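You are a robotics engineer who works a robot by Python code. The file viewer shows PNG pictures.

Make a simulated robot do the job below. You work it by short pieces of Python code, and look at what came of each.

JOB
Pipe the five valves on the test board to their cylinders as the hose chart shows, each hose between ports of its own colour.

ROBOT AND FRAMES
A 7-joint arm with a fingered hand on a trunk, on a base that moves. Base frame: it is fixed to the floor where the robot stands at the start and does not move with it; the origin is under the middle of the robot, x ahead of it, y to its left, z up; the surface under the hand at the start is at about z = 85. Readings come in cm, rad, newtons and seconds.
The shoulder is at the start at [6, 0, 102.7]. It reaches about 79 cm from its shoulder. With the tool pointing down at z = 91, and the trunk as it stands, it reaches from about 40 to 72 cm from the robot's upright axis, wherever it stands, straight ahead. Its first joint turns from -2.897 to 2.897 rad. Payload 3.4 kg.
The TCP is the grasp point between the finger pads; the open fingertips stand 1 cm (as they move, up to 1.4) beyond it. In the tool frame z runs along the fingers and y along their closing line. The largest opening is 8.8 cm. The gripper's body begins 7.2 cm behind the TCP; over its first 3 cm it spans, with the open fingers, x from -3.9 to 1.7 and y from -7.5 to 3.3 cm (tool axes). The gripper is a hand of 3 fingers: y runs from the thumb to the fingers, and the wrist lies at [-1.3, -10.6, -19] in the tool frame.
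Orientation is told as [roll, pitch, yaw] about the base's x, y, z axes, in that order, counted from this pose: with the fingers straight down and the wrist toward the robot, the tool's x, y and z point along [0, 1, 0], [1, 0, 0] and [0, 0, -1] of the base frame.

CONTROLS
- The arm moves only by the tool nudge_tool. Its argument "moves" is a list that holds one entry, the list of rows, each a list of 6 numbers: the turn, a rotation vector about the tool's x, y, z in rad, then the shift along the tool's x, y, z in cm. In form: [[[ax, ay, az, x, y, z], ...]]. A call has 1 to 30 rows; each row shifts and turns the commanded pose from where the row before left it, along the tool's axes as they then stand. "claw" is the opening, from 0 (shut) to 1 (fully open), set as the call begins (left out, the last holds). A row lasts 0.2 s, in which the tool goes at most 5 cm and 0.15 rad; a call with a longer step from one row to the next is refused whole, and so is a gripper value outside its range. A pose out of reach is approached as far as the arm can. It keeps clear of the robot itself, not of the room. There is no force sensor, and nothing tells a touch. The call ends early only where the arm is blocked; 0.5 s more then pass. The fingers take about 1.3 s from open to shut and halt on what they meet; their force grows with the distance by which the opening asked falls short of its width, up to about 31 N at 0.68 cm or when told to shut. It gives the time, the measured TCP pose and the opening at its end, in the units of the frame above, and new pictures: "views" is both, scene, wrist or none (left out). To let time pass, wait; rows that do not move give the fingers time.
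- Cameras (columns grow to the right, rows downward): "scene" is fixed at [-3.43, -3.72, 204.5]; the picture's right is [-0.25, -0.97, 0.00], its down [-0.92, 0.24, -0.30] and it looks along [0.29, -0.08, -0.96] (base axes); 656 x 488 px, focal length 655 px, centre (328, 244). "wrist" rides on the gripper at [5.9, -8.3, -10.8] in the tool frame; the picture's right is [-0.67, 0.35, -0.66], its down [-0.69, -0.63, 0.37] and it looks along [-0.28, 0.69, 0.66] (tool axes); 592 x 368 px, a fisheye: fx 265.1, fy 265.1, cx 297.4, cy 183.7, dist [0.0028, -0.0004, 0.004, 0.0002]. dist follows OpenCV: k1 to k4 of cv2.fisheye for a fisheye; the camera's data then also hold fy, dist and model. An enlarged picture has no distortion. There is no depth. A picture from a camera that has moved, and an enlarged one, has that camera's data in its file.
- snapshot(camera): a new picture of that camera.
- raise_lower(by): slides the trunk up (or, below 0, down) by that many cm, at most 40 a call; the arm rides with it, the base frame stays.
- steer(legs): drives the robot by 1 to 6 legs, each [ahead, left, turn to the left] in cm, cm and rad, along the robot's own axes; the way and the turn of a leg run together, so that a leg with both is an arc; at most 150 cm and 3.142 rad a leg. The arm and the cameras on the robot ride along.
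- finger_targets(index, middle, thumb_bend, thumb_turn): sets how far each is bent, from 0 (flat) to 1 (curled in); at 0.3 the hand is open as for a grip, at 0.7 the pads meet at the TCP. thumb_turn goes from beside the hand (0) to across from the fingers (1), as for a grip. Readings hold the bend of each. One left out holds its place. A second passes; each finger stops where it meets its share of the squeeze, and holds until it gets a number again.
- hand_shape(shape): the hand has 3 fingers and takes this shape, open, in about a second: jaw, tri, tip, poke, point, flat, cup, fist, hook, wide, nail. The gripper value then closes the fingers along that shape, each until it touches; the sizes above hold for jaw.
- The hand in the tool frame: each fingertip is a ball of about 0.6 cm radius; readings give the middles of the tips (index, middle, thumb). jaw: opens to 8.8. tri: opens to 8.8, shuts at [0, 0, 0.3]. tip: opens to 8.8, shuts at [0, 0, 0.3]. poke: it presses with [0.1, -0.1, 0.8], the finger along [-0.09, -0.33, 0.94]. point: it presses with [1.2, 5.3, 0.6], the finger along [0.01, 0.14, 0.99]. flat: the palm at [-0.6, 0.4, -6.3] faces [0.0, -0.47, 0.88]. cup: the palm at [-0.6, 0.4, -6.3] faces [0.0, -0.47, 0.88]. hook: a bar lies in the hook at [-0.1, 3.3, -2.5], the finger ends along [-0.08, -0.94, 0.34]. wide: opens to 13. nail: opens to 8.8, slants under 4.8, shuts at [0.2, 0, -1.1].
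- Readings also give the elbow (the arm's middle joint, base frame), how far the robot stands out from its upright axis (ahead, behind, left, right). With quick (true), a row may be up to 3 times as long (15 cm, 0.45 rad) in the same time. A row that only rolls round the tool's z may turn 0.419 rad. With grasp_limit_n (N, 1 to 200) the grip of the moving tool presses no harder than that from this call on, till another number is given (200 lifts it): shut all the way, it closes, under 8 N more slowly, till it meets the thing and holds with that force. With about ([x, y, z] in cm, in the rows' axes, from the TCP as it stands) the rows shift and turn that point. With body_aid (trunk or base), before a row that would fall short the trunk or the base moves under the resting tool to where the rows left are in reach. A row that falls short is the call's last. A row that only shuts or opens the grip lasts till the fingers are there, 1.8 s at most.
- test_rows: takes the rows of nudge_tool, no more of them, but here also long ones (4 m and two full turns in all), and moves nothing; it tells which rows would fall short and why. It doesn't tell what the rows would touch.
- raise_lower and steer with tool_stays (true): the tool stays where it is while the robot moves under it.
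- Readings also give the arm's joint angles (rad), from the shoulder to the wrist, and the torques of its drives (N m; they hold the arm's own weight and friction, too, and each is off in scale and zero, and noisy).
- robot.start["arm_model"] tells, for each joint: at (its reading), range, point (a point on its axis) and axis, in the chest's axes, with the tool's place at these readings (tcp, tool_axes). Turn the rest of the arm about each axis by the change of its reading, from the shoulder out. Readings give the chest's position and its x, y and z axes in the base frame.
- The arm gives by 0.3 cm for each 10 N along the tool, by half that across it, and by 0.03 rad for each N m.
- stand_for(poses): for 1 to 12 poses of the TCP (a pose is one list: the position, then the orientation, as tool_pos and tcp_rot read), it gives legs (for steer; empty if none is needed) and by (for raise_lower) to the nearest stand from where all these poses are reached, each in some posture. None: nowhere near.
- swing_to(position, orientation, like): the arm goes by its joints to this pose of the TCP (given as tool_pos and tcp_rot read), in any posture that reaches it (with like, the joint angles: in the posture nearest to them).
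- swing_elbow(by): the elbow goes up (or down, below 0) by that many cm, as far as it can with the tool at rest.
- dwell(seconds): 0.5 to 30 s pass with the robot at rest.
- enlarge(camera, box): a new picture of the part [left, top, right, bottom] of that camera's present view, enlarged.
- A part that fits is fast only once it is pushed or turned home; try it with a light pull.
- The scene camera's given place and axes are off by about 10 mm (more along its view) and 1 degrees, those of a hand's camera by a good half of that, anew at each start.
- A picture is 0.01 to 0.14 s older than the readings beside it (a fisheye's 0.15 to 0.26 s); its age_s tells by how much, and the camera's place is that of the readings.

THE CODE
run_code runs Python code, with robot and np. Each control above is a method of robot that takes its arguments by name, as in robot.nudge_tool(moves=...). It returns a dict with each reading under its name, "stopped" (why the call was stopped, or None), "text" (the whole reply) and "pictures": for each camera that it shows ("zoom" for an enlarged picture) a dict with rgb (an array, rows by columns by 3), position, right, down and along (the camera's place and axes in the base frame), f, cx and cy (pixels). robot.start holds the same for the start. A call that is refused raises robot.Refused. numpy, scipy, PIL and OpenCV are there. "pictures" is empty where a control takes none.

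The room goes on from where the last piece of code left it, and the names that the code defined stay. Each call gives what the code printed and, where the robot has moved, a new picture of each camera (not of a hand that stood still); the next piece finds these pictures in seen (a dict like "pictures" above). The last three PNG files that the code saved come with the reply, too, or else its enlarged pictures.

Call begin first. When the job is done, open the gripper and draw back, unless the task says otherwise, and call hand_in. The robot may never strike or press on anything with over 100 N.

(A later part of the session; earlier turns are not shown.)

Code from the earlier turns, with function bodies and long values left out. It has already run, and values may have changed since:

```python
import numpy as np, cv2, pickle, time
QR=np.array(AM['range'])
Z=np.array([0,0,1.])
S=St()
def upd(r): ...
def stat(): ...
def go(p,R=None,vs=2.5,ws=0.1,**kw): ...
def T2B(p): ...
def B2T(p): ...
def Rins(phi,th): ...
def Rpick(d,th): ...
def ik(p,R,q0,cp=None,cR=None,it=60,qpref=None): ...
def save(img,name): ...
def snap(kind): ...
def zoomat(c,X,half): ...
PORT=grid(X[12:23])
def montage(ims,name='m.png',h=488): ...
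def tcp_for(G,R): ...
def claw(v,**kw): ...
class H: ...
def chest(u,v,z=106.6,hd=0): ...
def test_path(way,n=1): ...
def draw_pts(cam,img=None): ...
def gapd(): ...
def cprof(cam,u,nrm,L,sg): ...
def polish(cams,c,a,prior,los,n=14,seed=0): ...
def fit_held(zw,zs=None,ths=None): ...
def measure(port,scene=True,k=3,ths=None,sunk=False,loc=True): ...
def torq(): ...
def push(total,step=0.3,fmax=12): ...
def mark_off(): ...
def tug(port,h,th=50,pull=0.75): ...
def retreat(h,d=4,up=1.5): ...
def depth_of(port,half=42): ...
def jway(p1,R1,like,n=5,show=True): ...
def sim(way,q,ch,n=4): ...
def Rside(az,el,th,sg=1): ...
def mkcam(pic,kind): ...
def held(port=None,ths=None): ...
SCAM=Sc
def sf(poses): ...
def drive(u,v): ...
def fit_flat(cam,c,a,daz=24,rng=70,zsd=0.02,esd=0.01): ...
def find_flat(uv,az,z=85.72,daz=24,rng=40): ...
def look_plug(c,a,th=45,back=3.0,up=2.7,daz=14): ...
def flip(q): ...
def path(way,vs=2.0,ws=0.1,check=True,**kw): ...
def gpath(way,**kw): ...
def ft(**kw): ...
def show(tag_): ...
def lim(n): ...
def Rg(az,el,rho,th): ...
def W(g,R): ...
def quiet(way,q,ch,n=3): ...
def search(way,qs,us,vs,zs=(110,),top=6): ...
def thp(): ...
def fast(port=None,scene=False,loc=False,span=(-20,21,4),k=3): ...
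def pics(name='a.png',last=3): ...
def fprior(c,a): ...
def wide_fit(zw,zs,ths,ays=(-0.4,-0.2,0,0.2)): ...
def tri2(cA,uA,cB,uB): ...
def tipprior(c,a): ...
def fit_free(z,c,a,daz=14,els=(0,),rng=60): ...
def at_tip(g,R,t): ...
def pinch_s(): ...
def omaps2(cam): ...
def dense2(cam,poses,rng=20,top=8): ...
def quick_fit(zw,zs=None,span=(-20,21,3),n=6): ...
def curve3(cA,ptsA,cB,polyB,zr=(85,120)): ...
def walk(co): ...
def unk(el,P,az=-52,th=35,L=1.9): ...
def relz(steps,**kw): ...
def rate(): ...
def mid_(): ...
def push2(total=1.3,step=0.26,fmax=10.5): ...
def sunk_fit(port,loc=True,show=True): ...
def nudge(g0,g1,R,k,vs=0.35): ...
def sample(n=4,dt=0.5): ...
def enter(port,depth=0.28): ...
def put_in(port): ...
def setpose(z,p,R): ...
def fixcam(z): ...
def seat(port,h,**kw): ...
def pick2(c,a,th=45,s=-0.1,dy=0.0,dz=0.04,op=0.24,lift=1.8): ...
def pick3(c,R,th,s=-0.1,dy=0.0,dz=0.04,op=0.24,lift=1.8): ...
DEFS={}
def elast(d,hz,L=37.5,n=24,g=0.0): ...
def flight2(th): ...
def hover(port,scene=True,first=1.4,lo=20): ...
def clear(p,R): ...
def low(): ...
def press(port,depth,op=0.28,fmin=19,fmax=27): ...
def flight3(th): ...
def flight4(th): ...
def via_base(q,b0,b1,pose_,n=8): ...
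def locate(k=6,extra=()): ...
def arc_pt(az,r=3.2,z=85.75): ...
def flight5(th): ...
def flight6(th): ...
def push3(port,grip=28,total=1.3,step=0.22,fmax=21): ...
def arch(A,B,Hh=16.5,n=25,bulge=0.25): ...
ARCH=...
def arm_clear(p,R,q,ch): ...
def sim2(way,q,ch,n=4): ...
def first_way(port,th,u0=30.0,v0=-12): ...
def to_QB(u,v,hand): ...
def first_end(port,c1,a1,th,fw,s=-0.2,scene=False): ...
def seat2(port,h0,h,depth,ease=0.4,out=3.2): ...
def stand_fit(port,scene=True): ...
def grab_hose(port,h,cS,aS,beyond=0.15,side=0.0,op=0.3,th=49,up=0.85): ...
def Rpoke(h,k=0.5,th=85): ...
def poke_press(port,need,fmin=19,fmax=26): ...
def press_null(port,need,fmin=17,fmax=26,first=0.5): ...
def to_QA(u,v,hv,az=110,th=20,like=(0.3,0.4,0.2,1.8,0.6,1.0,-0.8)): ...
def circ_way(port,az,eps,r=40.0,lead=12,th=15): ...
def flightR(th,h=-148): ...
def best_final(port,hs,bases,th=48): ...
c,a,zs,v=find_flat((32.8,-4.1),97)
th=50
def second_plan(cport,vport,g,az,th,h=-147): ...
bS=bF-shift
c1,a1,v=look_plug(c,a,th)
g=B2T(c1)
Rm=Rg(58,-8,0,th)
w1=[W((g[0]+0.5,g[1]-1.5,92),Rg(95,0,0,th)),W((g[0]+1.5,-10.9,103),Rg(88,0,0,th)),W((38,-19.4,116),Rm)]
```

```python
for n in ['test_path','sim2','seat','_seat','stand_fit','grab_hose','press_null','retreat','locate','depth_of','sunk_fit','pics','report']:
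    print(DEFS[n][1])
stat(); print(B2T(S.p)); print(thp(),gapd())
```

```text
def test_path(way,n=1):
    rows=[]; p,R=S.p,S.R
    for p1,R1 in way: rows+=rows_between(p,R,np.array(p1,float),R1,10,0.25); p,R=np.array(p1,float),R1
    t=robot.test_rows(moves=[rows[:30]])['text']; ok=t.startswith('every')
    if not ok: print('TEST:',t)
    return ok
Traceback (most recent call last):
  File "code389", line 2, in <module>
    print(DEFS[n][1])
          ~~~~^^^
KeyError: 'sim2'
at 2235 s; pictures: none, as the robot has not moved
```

```python
import inspect
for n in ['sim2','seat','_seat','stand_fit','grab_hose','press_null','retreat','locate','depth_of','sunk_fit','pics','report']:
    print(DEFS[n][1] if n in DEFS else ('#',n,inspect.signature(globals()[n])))
stat(); print(B2T(S.p)); print(thp(),gapd())
```

```text
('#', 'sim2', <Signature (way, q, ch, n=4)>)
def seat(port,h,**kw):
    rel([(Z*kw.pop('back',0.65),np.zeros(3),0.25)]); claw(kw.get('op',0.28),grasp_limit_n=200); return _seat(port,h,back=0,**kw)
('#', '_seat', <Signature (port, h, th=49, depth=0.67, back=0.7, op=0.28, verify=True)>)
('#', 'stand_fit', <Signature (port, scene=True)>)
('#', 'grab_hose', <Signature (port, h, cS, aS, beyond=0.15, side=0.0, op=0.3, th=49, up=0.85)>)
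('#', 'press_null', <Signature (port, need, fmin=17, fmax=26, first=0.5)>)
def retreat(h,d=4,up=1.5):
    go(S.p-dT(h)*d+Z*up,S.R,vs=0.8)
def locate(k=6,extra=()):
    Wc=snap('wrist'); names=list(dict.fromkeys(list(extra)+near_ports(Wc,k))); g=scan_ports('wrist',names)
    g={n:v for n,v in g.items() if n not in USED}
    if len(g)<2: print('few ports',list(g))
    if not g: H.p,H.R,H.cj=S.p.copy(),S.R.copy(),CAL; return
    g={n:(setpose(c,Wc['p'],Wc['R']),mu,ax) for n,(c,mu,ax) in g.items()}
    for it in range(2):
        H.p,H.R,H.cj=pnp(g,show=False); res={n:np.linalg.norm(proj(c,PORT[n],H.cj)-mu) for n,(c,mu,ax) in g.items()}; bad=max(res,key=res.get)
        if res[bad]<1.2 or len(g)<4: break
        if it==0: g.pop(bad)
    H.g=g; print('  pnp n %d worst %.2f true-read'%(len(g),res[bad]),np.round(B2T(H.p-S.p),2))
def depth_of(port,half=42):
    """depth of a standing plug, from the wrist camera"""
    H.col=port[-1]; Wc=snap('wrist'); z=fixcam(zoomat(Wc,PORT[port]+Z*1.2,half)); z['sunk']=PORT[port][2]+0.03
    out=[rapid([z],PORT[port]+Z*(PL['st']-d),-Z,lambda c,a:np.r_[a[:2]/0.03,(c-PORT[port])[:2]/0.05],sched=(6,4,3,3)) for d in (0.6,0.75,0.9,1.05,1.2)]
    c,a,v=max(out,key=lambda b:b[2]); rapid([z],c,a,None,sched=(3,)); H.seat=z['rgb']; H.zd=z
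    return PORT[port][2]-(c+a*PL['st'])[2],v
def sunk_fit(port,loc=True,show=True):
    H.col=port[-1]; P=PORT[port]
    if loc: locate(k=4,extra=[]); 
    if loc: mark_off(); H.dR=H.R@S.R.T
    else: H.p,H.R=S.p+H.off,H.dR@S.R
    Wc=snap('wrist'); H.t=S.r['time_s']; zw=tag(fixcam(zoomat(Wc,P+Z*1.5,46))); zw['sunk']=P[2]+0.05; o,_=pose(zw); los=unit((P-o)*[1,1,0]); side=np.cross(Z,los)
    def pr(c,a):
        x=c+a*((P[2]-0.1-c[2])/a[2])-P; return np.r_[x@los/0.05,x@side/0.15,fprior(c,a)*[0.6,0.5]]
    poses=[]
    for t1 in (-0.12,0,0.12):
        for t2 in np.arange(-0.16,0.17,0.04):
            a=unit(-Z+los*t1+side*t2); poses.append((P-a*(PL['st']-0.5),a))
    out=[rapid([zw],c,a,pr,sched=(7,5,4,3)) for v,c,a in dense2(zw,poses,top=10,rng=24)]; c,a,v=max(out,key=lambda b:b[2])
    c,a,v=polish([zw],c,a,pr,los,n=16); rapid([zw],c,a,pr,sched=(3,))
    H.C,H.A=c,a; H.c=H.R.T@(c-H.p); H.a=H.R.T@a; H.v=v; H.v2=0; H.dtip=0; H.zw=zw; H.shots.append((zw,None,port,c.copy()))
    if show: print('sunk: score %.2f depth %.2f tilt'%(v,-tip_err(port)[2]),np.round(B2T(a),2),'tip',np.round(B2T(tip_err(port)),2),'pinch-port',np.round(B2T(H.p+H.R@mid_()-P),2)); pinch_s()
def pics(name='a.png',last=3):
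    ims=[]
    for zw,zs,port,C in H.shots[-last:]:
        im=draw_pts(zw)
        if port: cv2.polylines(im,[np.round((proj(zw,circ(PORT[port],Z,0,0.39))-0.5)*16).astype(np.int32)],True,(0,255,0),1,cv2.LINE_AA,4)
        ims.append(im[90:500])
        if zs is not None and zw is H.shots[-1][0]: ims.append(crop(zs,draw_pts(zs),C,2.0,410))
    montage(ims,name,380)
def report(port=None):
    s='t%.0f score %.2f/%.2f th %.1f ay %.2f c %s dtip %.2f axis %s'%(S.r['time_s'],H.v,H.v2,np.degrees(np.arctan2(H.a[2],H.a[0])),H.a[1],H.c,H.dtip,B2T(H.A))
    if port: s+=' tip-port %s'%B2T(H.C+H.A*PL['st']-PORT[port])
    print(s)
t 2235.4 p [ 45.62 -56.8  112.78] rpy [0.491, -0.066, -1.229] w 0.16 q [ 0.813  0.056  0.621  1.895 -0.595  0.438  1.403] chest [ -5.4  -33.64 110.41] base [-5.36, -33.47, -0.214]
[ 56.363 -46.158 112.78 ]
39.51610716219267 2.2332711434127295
at 2235 s; pictures: none, as the robot has not moved
```

```python
fast(span=(-12,13,3)); pinch_s()
sc=snap('scene'); 
montage([snap('wrist')['rgb'],zoomat(SCAM,T2B((48,-42,103)),150)['rgb'],draw_pts(H.zw)],'a.png',420)
way=[W((57,-47.3,104.5),Rg(28,-58,6,48)),W((54.8,-47.1,97.3),Rins(-147,48))]
print(test_path(way))
```

```text
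t2235 score 0.75/0.00 th 39.5 ay 0.02 c [ 0.109 -0.181  0.254] dtip -0.00 axis [ 0.854  0.483 -0.193]
pinch at s 0.04, plug outward by -0.10, gap 2.23
True
at 2235 s; pictures: scene, wrist, a.png
```

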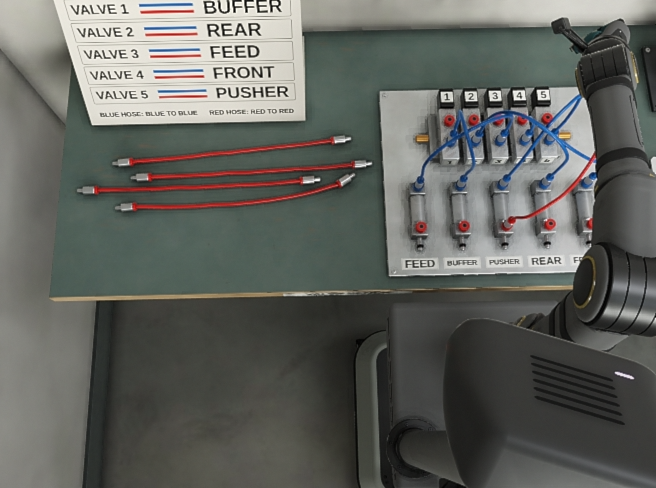

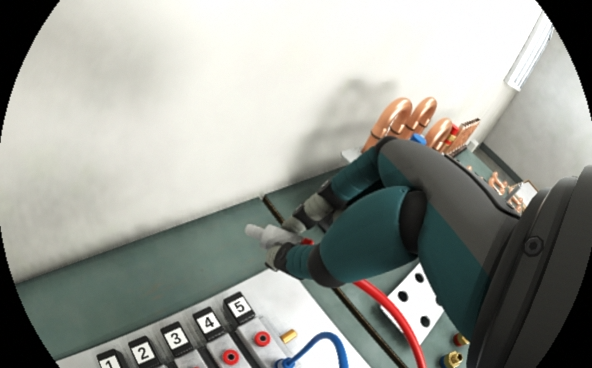

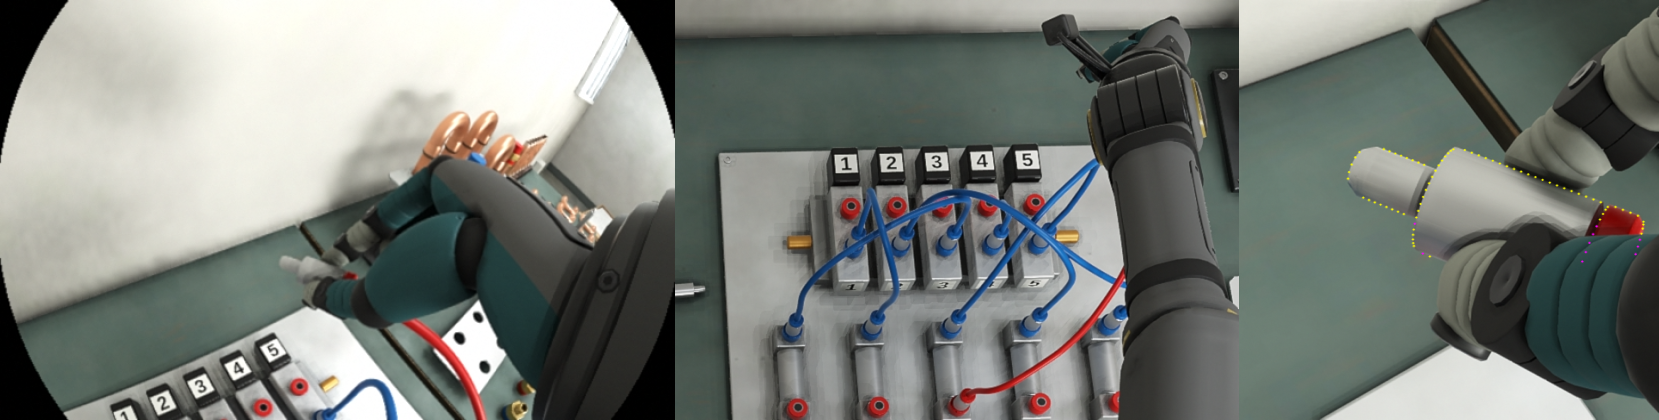

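```python
print(DEFS['sim'][1] if 'sim' in DEFS else '')
import dis
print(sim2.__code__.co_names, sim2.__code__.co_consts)
for h,rho in ((-147,6),(-130,20),(-115,32),(-100,45)):
    way=[W((56.5,-47.3,104.5),Rg(28,-58,rho,45)),W((54.5,-47.1,97.3),Rins(h,45))]
    print(h,test_path(way)); 
    try: print(sim2(way,S.q,(S.cp,S.r['chest_axes'] if 'chest_axes' in S.r else None)))
    except Exception as e: print('err',e)
print(list(S.r.keys()))
```

```text
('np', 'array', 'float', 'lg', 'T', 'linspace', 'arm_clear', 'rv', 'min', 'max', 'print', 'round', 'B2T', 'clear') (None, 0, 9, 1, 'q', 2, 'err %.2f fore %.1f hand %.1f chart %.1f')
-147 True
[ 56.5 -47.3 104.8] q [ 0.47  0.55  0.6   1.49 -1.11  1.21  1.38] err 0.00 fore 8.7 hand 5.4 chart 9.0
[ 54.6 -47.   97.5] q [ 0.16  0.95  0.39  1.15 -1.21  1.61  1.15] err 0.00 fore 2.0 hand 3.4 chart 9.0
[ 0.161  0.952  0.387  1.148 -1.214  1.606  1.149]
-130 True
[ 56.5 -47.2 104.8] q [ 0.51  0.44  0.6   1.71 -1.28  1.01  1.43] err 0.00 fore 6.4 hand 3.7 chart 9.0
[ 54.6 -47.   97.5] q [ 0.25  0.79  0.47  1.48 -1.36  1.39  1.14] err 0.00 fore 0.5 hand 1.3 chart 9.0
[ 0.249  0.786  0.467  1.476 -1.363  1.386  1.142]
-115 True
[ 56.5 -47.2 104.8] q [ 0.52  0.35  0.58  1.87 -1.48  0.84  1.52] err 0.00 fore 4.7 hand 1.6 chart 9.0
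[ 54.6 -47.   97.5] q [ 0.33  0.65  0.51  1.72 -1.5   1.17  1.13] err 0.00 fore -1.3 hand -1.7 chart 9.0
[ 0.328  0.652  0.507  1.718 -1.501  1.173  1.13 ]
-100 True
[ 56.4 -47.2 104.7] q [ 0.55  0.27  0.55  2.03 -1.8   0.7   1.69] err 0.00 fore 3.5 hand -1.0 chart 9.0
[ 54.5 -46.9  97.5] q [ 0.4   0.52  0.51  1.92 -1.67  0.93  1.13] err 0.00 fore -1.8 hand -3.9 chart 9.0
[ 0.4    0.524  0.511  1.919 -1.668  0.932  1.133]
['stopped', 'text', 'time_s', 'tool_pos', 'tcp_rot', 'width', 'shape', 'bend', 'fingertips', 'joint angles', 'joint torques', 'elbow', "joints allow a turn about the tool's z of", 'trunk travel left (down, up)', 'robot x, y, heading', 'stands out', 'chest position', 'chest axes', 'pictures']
at 2235 s; pictures: scene, wrist
```

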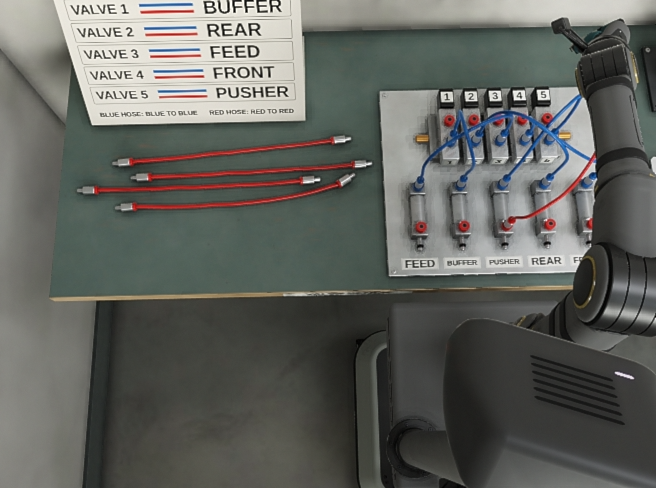

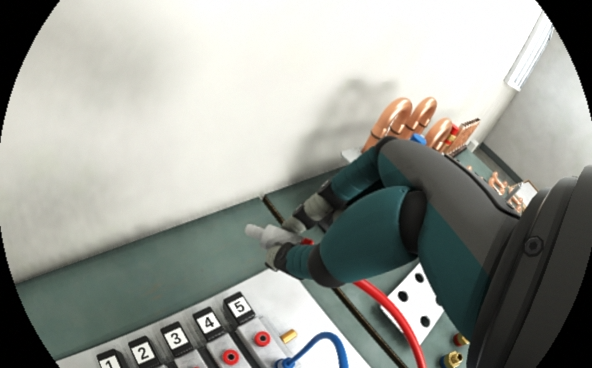

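```python
way=[W((56,-46,111.5),Rg(5,-8,12,40))]
sim2(way+[W((56.5,-47,104.5),Rg(0,-48,35,45)),W((54.5,-47.1,97.3),Rins(-140,45))],S.q,(S.cp,None))
path(way,vs=1.5,ws=0.12)
fast(span=(-15,16,3)); pinch_s(); print(S.q)
montage([snap('wrist')['rgb'],zoomat(SCAM,T2B((46,-42,103)),150)['rgb'],draw_pts(H.zw)],'a.png',420)
```

```text
[ 55.8 -46.  111.7] q [ 0.58  0.14  0.64  1.94 -1.29  0.87  2.4 ] err 0.00 fore 9.0 hand 4.9 chart 9.0
[ 56.5 -46.9 104.8] q [ 0.38  0.52  0.58  1.7  -1.46  1.27  1.88] err 0.00 fore 3.5 hand 2.1 chart 9.0
[ 54.6 -47.   97.5] q [ 0.22  0.89  0.47  1.29 -1.3   1.53  1.15] err 0.00 fore 1.6 hand 2.1 chart 9.0
t2237 score 0.72/0.00 th 36.4 ay 0.01 c [ 0.111 -0.164  0.308] dtip -0.00 axis [ 0.993  0.093 -0.076]
pinch at s 0.08, plug outward by -0.09, gap 2.28
[ 0.576  0.136  0.627  1.937 -1.292  0.867  2.403]
at 2237 s; pictures: scene, wrist, a.png
```

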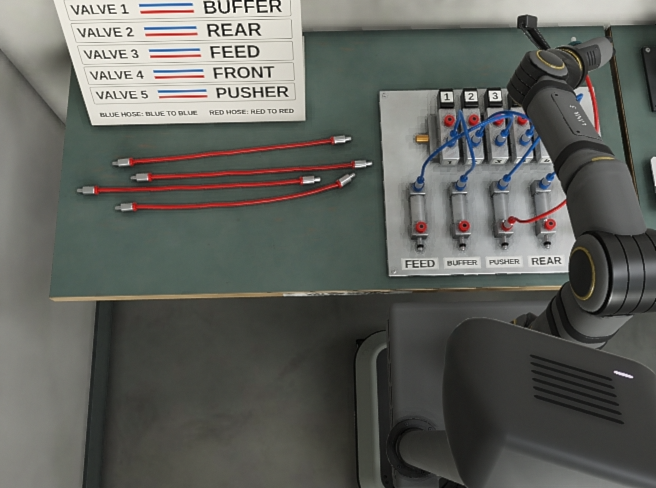

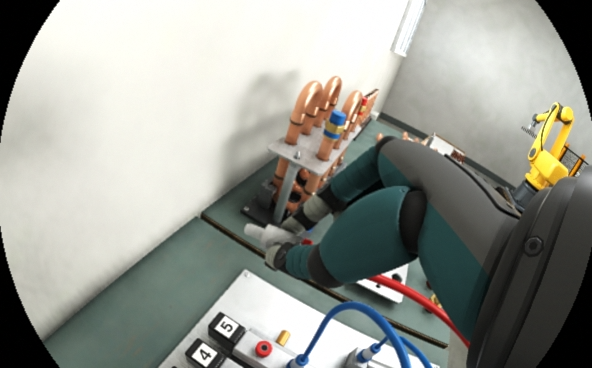

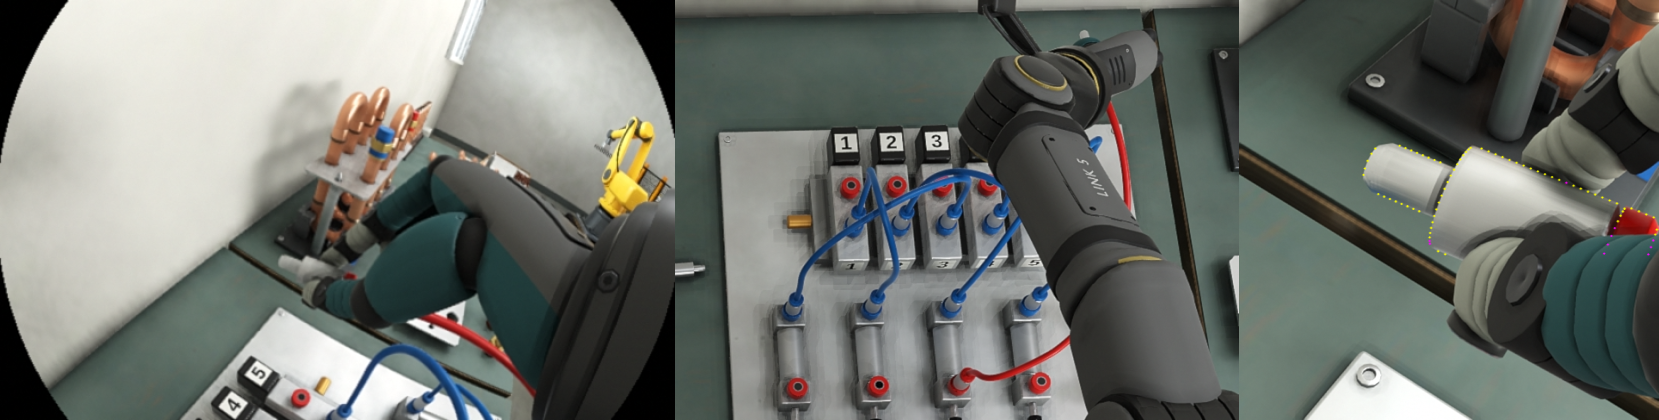

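```python
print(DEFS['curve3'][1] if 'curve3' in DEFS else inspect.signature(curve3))
print(ARCH if len(str(ARCH))<1500 else type(ARCH))
z1=zoomat(SCAM,PORT['c3r']+Z*3,45); 
montage([z1['rgb'],zoomat(SCAM,T2B((46,-48,105)),80)['rgb']],'a.png',600)
print(B2T(SCAM['position']) if 'position' in SCAM else SCAM.keys())
```

```text
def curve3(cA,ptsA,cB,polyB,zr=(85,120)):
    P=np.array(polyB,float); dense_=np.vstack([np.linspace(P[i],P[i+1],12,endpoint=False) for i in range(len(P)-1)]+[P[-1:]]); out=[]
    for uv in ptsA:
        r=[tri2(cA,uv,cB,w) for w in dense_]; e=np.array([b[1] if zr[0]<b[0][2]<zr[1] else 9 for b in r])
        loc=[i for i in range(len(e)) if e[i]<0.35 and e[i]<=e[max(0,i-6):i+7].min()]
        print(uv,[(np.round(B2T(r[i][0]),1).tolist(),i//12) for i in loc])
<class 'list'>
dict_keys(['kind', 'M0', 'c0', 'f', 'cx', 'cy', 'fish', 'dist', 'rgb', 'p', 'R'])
at 2237 s; pictures: a.png
```

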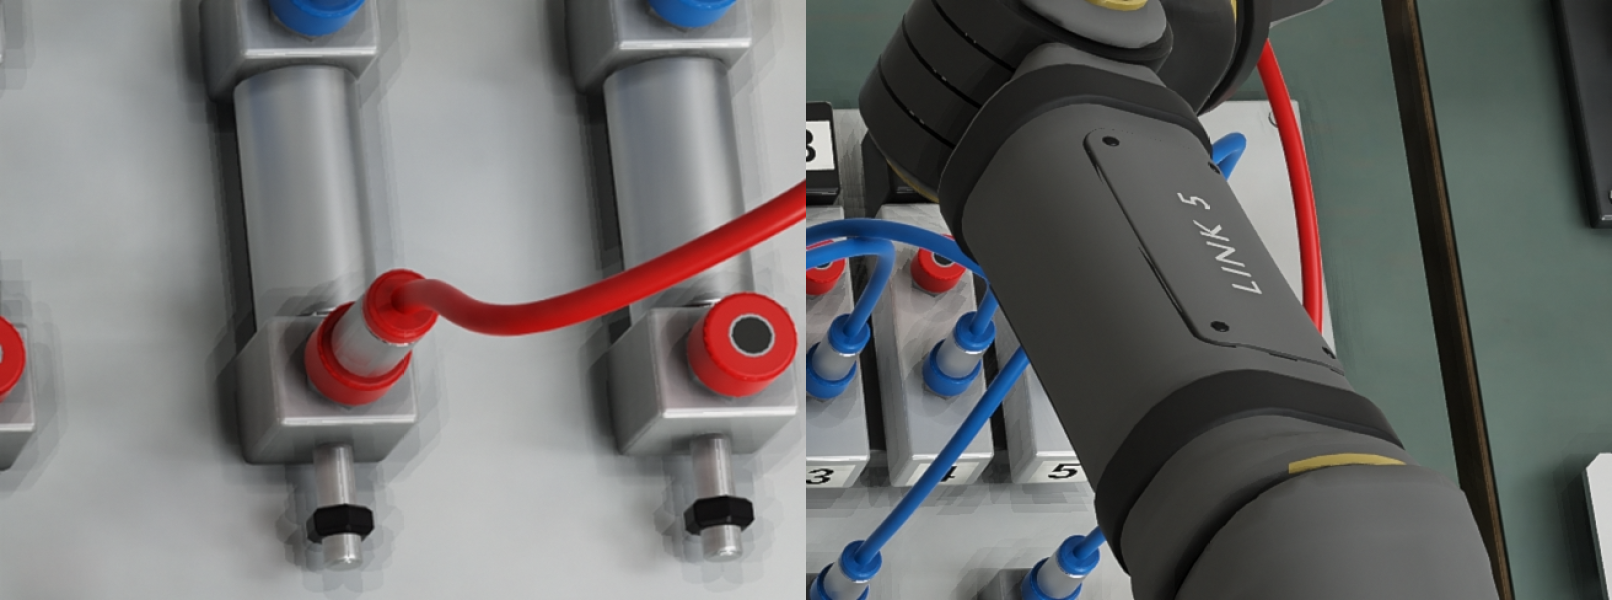

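```python
Wc=snap('wrist'); Sc=snap('scene')
def redmask(im):
    f=im.astype(int); return (f[...,0]>120)&(f[...,0]>2.0*f[...,1])&(f[...,0]>1.8*f[...,2])
mw=redmask(Wc['rgb']); ms=redmask(Sc['rgb'])
pw=[]
for x in range(378,472,13):
    ys=np.where(mw[265:360,x])[0]
    if len(ys): pw.append((x+0.5,265+ys.mean()+0.5))
ps=[]
for y in range(76,150,6):
    xs=np.where(ms[y,585:610])[0]
    if len(xs): ps.append((585+xs.mean()+0.5,y+0.5))
print(pw,ps)
curve3(Wc,pw,Sc,ps)
for k,a in enumerate(ARCH):
    a=np.array(a); t=B2T(a[np.argmax(a[:,2])]); print(k,a.shape,np.round(t,1),np.round(B2T(a[0]),1),np.round(B2T(a[-1]),1))
```

```text
[(378.5, np.float64(279.0)), (391.5, np.float64(283.0)), (404.5, np.float64(289.5)), (417.5, np.float64(296.5)), (430.5, np.float64(305.0)), (443.5, np.float64(314.5))] [(np.float64(587.5), 76.5), (np.float64(589.0), 82.5), (np.float64(590.5), 88.5), (np.float64(592.5), 94.5), (np.float64(593.5), 100.5), (np.float64(595.0), 106.5), (np.float64(596.0), 112.5), (np.float64(596.5), 118.5), (np.float64(596.5), 124.5)]
(378.5, np.float64(279.0)) [([50.2, -46.9, 111.3], 1)]
(391.5, np.float64(283.0)) [([49.4, -46.9, 111.5], 1)]
(404.5, np.float64(289.5)) [([48.3, -47.2, 111.2], 3)]
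(417.5, np.float64(296.5)) [([47.2, -47.3, 111.0], 4)]
(430.5, np.float64(305.0)) [([45.8, -47.6, 110.5], 5)]
(443.5, np.float64(314.5)) [([44.4, -47.7, 110.1], 7)]
0 (25, 3) [ 52.1 -21.  109.5] [ 45.6 -13.2  93.3] [ 56.8 -26.7  94.7]
1 (25, 3) [ 51.9 -18.9 111.1] [ 47.2 -20.8  93.3] [ 54.9 -17.7  94.7]
2 (25, 3) [ 53.2 -29.1 111. ] [ 50.4 -36.1  93.3] [ 55.9 -22.2  94.7]
3 (25, 3) [ 53.8 -32.1 110.5] [ 48.8 -28.4  93.3] [ 58.7 -35.7  94.7]
4 (25, 3) [ 55.4 -36.4 107.1] [ 52.  -43.7  93.3] [ 57.8 -31.2  94.7]
at 2237 s; pictures: none, as the robot has not moved
```

```python
for g,o in (((56,-45,113),(0,18,5)),((56,-45,113),(0,25,0)),((56,-45,113),(-10,20,0)),((57,-45,111),(5,20,0)),((57,-45,111),(5,20,-10))):
    way=[W(g,Rg(*o,36))]; print(g,o,test_path(way)); sim2(way,S.q,(S.cp,None))
```

```text
(56, -45, 113) (0, 18, 5) True
[ 55.8 -45.  113.1] q [ 0.53  0.04  0.57  2.11 -1.56  0.76  3.  ] err 0.18 fore 8.7 hand 3.5 chart 9.0
(56, -45, 113) (0, 25, 0) True
[ 55.7 -45.  113.1] q [ 0.57 -0.    0.57  2.19 -1.73  0.64  3.  ] err 1.04 fore 8.9 hand 2.8 chart 9.0
(56, -45, 113) (-10, 20, 0) True
[ 55.8 -45.  113.1] q [ 0.17  0.08  0.26  2.04 -1.43  0.87  3.  ] err 0.36 fore 8.2 hand 3.6 chart 9.0
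(57, -45, 111) (5, 20, 0) True
[ 56.8 -45.  111.1] q [ 1.43  0.68  1.63  2.16 -2.    1.09  3.  ] err 0.68 fore 7.7 hand 1.7 chart 9.0
(57, -45, 111) (5, 20, -10) True
[ 56.8 -45.1 111.1] q [ 0.63  0.02  0.5   2.14 -1.53  0.32  3.  ] err 0.18 fore 8.6 hand 2.8 chart 9.0
at 2237 s; pictures: scene, wrist
```

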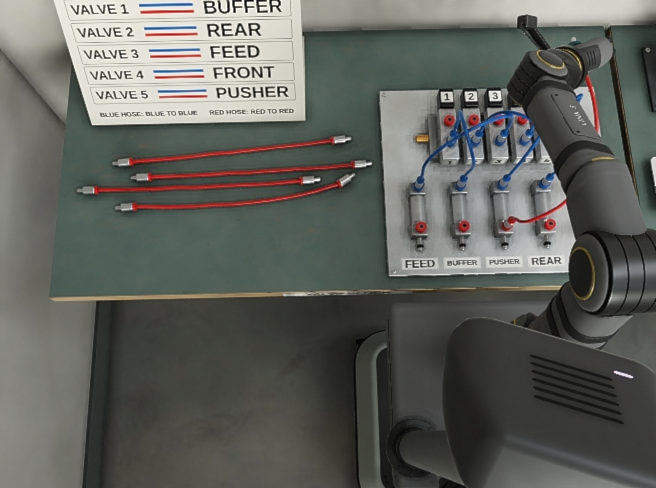

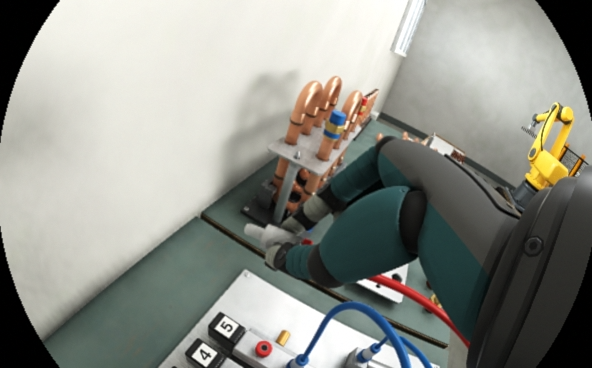

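```python
for g,o in (((58,-46.5,107),(8,8,5)),((58,-46.5,107),(8,0,5)),((59,-46.5,105),(8,-5,5)),((59,-46.5,108),(12,12,5)),((59,-46.5,108),(12,12,-5)),((59,-46.5,106),(5,0,-5))):
    way=[W(g,Rg(*o,36))]; print(g,o,test_path(way)); sim2(way,S.q,(S.cp,None))
```

```text
(58, -46.5, 107) (8, 8, 5) True
[ 57.8 -46.5 107.2] q [ 0.6   0.21  0.57  2.05 -1.65  0.64  2.91] err 0.00 fore 4.7 hand 0.2 chart 9.0
(58, -46.5, 107) (8, 0, 5) True
[ 57.8 -46.5 107.2] q [ 0.57  0.24  0.56  1.95 -1.4   0.7   2.57] err 0.00 fore 5.8 hand 1.7 chart 9.0
(59, -46.5, 105) (8, -5, 5) True
[ 58.8 -46.5 105.2] q [ 0.55  0.35  0.57  1.86 -1.36  0.78  2.47] err 0.00 fore 4.6 hand 1.6 chart 9.0
(59, -46.5, 108) (12, 12, 5) True
[ 58.8 -46.5 108.2] q [ 0.98  0.28  0.95  2.07 -1.85  0.64  2.99] err 0.03 fore 4.5 hand 0.4 chart 9.0
(59, -46.5, 108) (12, 12, -5) True
[ 58.8 -46.6 108.2] q [ 0.65  0.18  0.51  2.02 -1.49  0.34  2.78] err 0.01 fore 6.0 hand 1.3 chart 9.0
(59, -46.5, 106) (5, 0, -5) True
[ 58.8 -46.5 106.2] q [ 0.59  0.3   0.55  1.85 -1.16  0.67  2.43] err 0.00 fore 6.2 hand 2.1 chart 9.0
at 2237 s; pictures: scene, wrist
```

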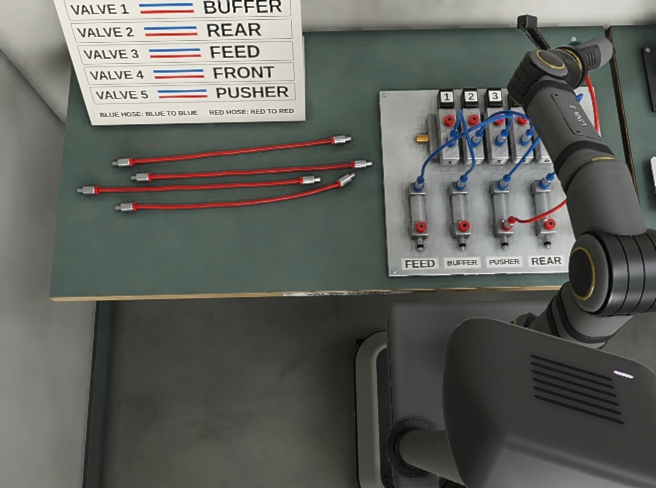

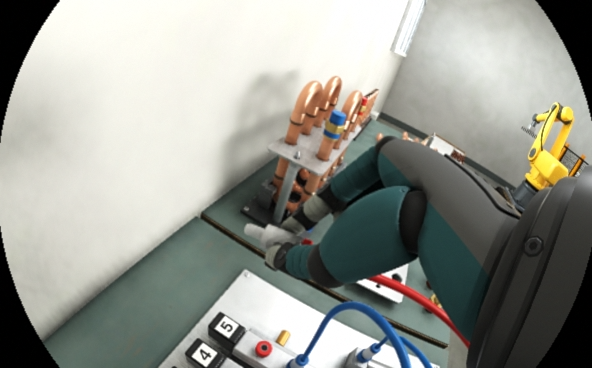

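```python
way=[W((58,-45.3,106),Rg(0,-3,0,36))]
sim2(way,S.q,(S.cp,None))
path(way,vs=2,ws=0.12)
fast(span=(-15,22,3)); pinch_s(); print(S.q)
montage([snap('wrist')['rgb'],zoomat(SCAM,T2B((46,-42,103)),150)['rgb'],draw_pts(H.zw)],'a.png',420)
```

```text
[ 57.8 -45.3 106.2] q [ 0.52  0.32  0.58  1.84 -1.22  0.88  2.53] err 0.00 fore 6.6 hand 1.9 chart 9.0
t2238 score 0.72/0.00 th 40.0 ay -0.10 c [-0.003 -0.197  0.278] dtip -0.00 axis [ 0.987  0.104 -0.124]
pinch at s -0.02, plug outward by -0.16, gap 2.22
[ 0.541  0.325  0.609  1.838 -1.227  0.883  2.525]
at 2238 s; pictures: scene, wrist, a.png
```

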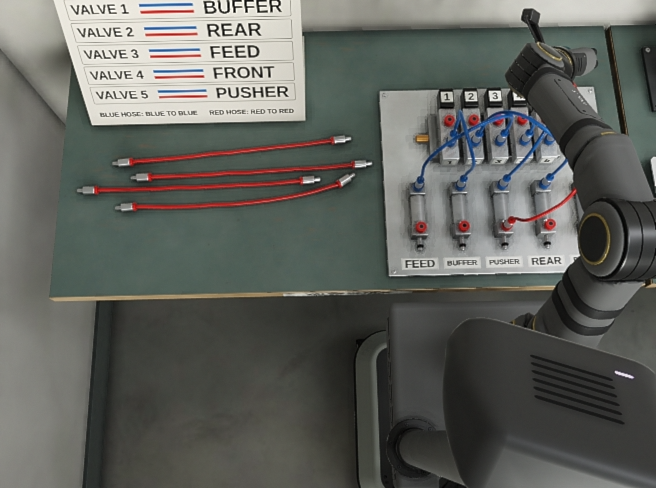

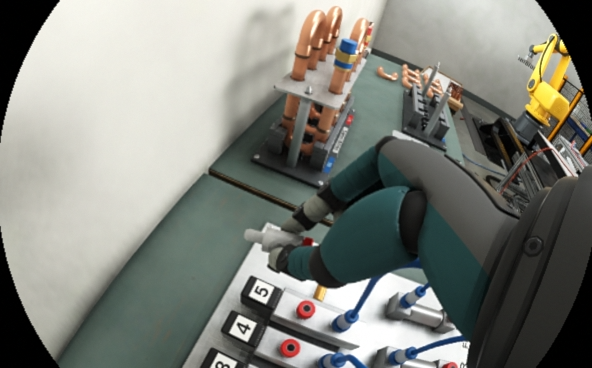

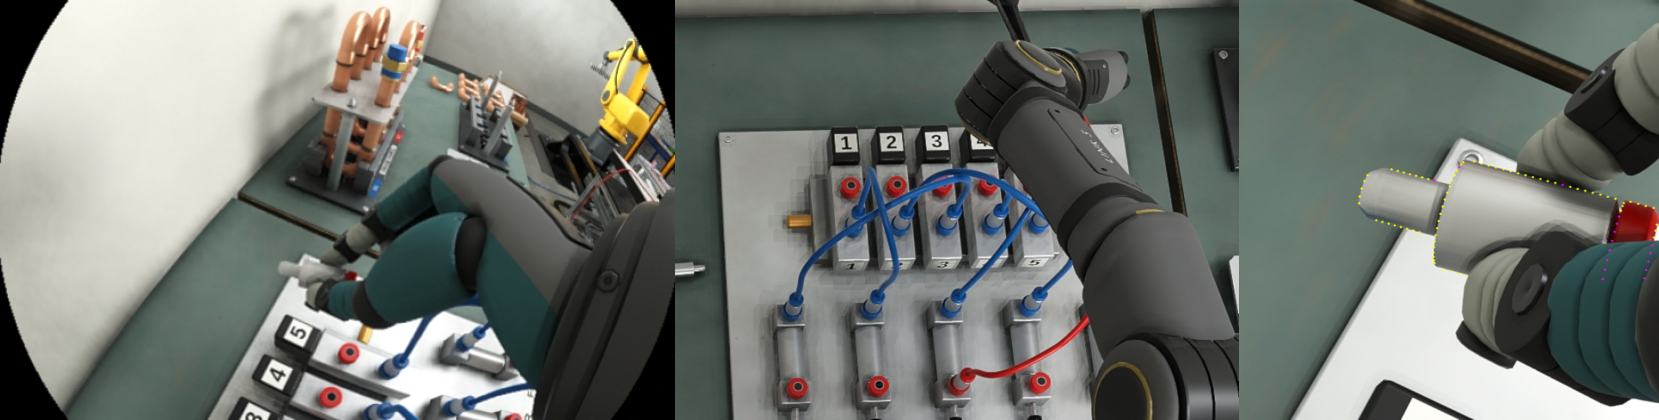

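```python
path([W((58,-45.3,105.5),Rg(7,-2,0,36))],vs=2,ws=0.1)
fast(span=(-9,16,3)); pinch_s()
for i in range(3):
    if thp()>54: break
    robot.dwell(seconds=1.0); claw_r=robot.dwell(seconds=0.5); S.r=claw_r
    fast(span=(-9,16,3)); pinch_s()
montage([snap('wrist')['rgb'],zoomat(SCAM,T2B((46,-42,103)),150)['rgb'],draw_pts(H.zw)],'a.png',420)
```

```text
t2239 score 0.66/0.00 th 38.8 ay -0.09 c [ 0.035 -0.218  0.251] dtip 0.00 axis [ 0.974  0.209 -0.085]
pinch at s 0.04, plug outward by -0.12, gap 2.12
t2242 score 0.65/0.00 th 37.4 ay -0.05 c [ 0.097 -0.213  0.258] dtip 0.00 axis [ 0.984  0.166 -0.061]
pinch at s -0.02, plug outward by -0.15, gap 2.12
t2243 score 0.65/0.00 th 37.4 ay -0.05 c [ 0.098 -0.211  0.261] dtip 0.00 axis [ 0.984  0.166 -0.061]
pinch at s -0.02, plug outward by -0.15, gap 2.12
t2245 score 0.65/0.00 th 37.4 ay -0.05 c [ 0.097 -0.211  0.262] dtip -0.00 axis [ 0.984  0.166 -0.061]
pinch at s -0.02, plug outward by -0.15, gap 2.12
at 2245 s; pictures: scene, wrist, a.png
```

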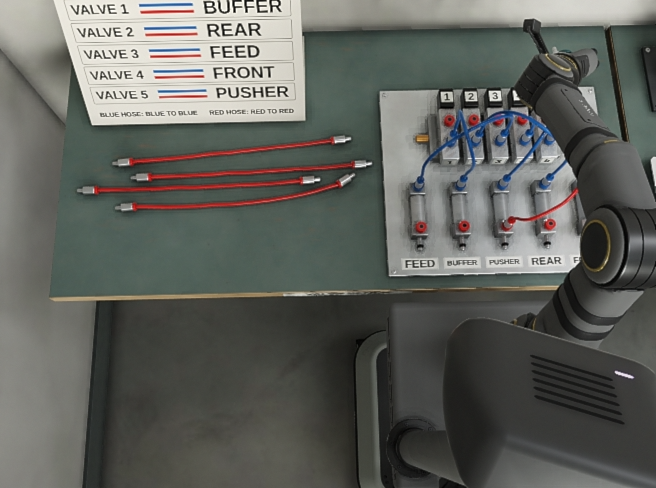

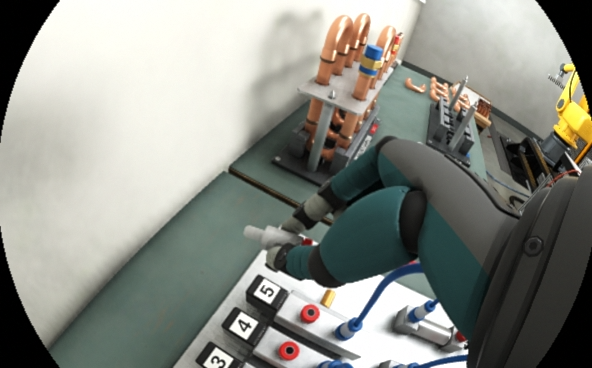

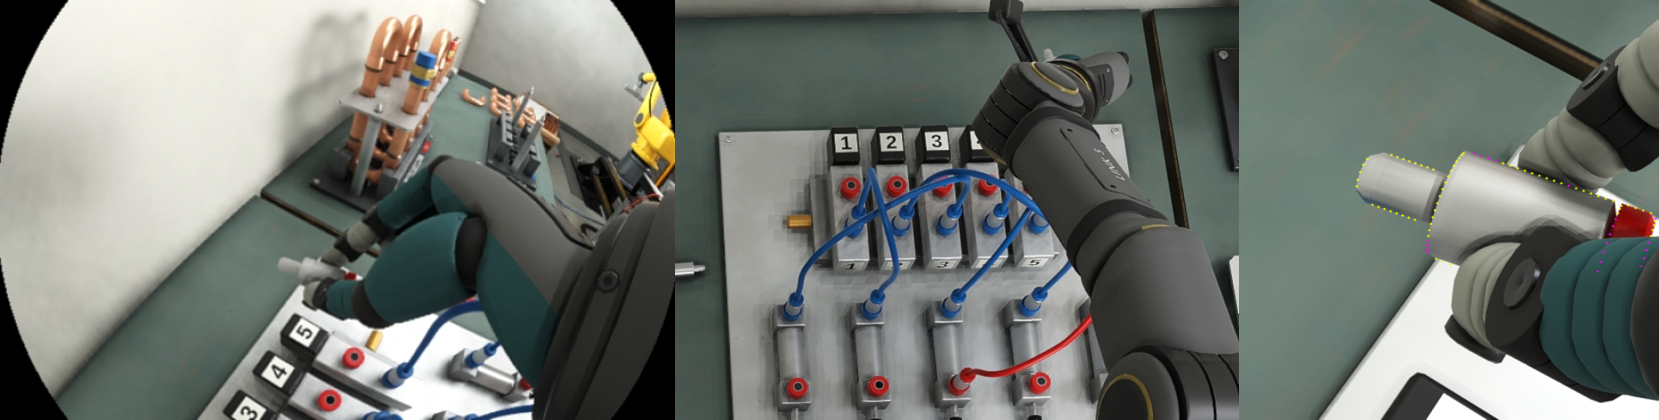

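```python
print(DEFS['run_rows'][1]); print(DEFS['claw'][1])
for g,o in (((57,-46,99.5),(7,-22,0)),((57.5,-46,100),(10,-15,0)),((57.5,-46,100),(10,-15,-8)),((58,-46,99),(12,-15,-5))):
    way=[W(g,Rg(*o,37))]; print(g,o,test_path(way)); sim2(way,S.q,(S.cp,None))
```

```text
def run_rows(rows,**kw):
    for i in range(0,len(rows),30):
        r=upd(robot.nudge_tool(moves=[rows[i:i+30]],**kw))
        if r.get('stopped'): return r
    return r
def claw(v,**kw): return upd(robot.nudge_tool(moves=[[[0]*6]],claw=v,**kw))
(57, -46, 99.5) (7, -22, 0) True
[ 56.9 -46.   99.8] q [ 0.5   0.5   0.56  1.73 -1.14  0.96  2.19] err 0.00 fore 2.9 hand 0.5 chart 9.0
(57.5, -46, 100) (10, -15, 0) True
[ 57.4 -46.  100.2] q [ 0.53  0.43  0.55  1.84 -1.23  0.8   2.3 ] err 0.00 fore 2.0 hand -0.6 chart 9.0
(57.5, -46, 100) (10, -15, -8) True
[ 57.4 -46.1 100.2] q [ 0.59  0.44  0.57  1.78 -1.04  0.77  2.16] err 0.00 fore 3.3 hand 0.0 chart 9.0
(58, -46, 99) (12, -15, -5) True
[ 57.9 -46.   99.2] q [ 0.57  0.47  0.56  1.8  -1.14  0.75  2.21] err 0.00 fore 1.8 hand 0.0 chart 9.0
at 2245 s; pictures: scene, wrist
```

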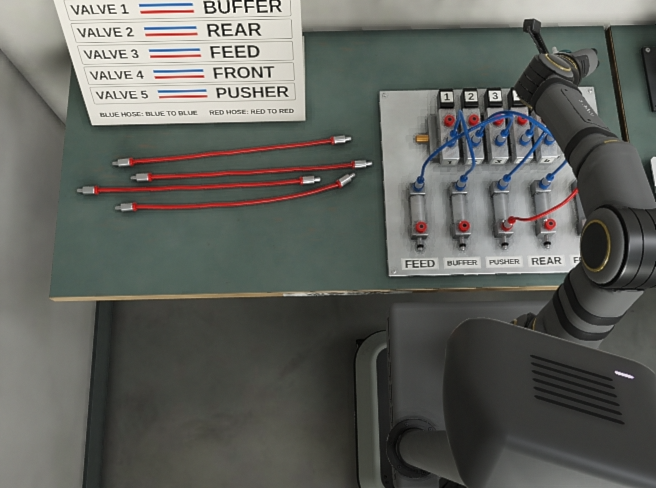

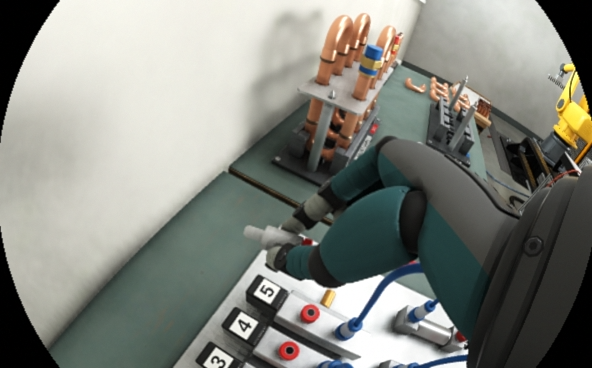

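```python
upd(S.r)
path([W((57.3,-46,99.5),Rg(8,-21,0,37))],vs=1.8,ws=0.1)
fast(span=(-9,22,3)); pinch_s()
montage([snap('wrist')['rgb'],zoomat(SCAM,T2B((46,-42,103)),150)['rgb'],draw_pts(H.zw)],'a.png',420)
```

```text
t2246 score 0.72/0.00 th 36.9 ay -0.12 c [ 0.026 -0.203  0.259] dtip 0.00 axis [ 0.903  0.244 -0.354]
pinch at s 0.03, plug outward by -0.17, gap 2.17
at 2246 s; pictures: scene, wrist, a.png
```

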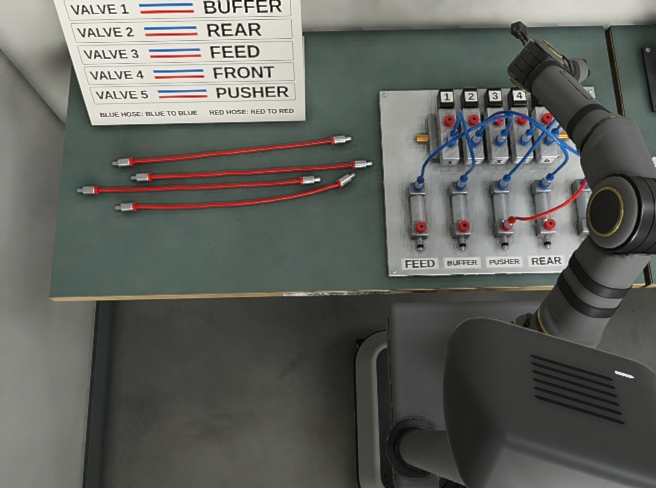

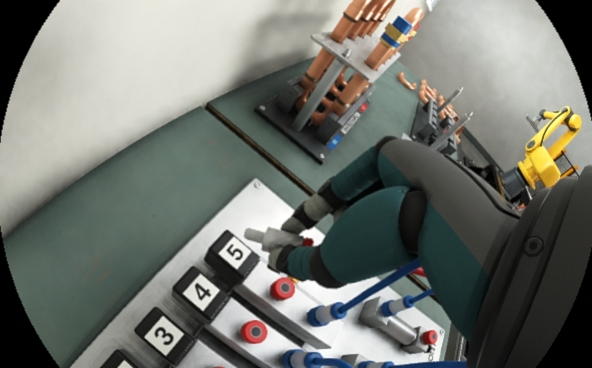

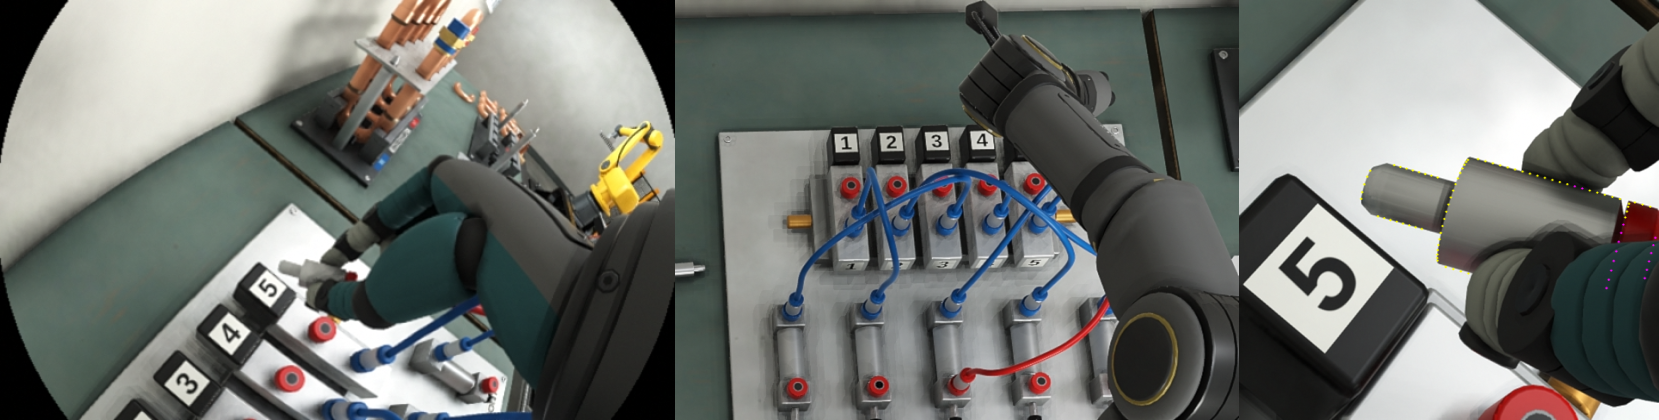

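```python
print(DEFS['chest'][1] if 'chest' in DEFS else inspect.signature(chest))
rng=np.random.default_rng(1)
g=B2T(PORT['v5r'])+[0,0,3.2]
res={}
for h in (60,75,90,110,130,150,170):
    p,R=W(g,Rins(h,48)); best=[]
    for bv in (-34,-46,-58,-70,-82):
        for z in (110,100):
            ch=chest(1.5,bv,z)
            for q0 in (S.q,[0,0.8,0,1.2,1.3,1.2,-1.0],[0,0.8,0,1.2,1.3,-1.2,1.0],[0,0.8,0,1.2,-1.3,-1.2,1.0],[0,0.8,0,1.2,0,1.2,-1.0]):
                q,e,a,P=ik(p,R,np.array(q0,float),ch[0],ch[1],it=45)
                if e<0.2 and a<0.01: best.append((np.minimum(q-QR[:,0],QR[:,1]-q).min(),bv,z,np.round(q,2),np.round(B2T(P[3])),np.round(B2T(P[5]))))
    best.sort(key=lambda b:-b[0]); print('h',h,len(best))
    for b in best[:4]: print('   ',round(b[0],2),*b[1:])
```

```text
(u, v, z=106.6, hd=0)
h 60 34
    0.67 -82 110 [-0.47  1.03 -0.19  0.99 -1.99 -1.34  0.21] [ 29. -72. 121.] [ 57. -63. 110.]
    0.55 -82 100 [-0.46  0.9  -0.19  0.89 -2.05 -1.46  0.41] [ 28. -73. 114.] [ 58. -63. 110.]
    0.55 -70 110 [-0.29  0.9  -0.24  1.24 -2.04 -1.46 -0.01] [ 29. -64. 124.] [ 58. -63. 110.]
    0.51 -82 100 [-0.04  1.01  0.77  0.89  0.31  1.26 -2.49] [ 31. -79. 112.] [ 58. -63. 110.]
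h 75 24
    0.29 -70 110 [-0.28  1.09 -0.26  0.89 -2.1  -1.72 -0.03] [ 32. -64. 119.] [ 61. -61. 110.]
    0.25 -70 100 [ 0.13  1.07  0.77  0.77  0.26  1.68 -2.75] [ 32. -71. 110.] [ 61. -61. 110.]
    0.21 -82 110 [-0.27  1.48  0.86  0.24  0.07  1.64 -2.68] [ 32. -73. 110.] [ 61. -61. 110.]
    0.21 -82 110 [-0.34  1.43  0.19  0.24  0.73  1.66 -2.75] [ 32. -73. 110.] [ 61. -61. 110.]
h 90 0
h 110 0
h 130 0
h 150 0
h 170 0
at 2246 s; pictures: none, as the robot has not moved
```

```python
for g,o in (((57.5,-46,100),(8,-21,-50)),((57.5,-46,100),(0,-21,-60)),((57.5,-46,100),(5,-25,-70)),((57.5,-46,100),(5,-15,-45))):
    way=[W(g,Rg(*o,37))]; print(g,o,test_path(way)); sim2(way,S.q,(S.cp,None))
Wc=snap('wrist'); montage([robot.enlarge(camera='wrist',box=[330,200,490,360])['pictures']['zoom']['rgb'],zoomat(SCAM,T2B((42,-50,98)),90)['rgb']],'a.png',600)
```

```text
(57.5, -46, 100) (8, -21, -50) True
[ 57.4 -46.2 100.2] q [ 0.87  0.77  0.8   1.34 -0.41  1.15  1.81] err 0.01 fore 8.8 hand 3.4 chart 9.0
(57.5, -46, 100) (0, -21, -60) True
[ 57.4 -46.2 100.2] q [ 0.93  0.78  0.81  1.36 -0.28  1.13  1.92] err 0.00 fore 9.0 hand 2.6 chart 9.0
(57.5, -46, 100) (5, -25, -70) True
[ 57.4 -46.2 100.1] q [ 0.91  0.91  0.82  1.18 -0.21  1.31  1.87] err 0.00 fore 9.0 hand 3.4 chart 9.0
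(57.5, -46, 100) (5, -15, -45) True
[ 57.4 -46.1 100.2] q [ 0.93  0.66  0.82  1.52 -0.44  0.95  1.86] err 0.00 fore 7.4 hand 1.8 chart 9.0
at 2246 s; pictures: scene, wrist, a.png
```

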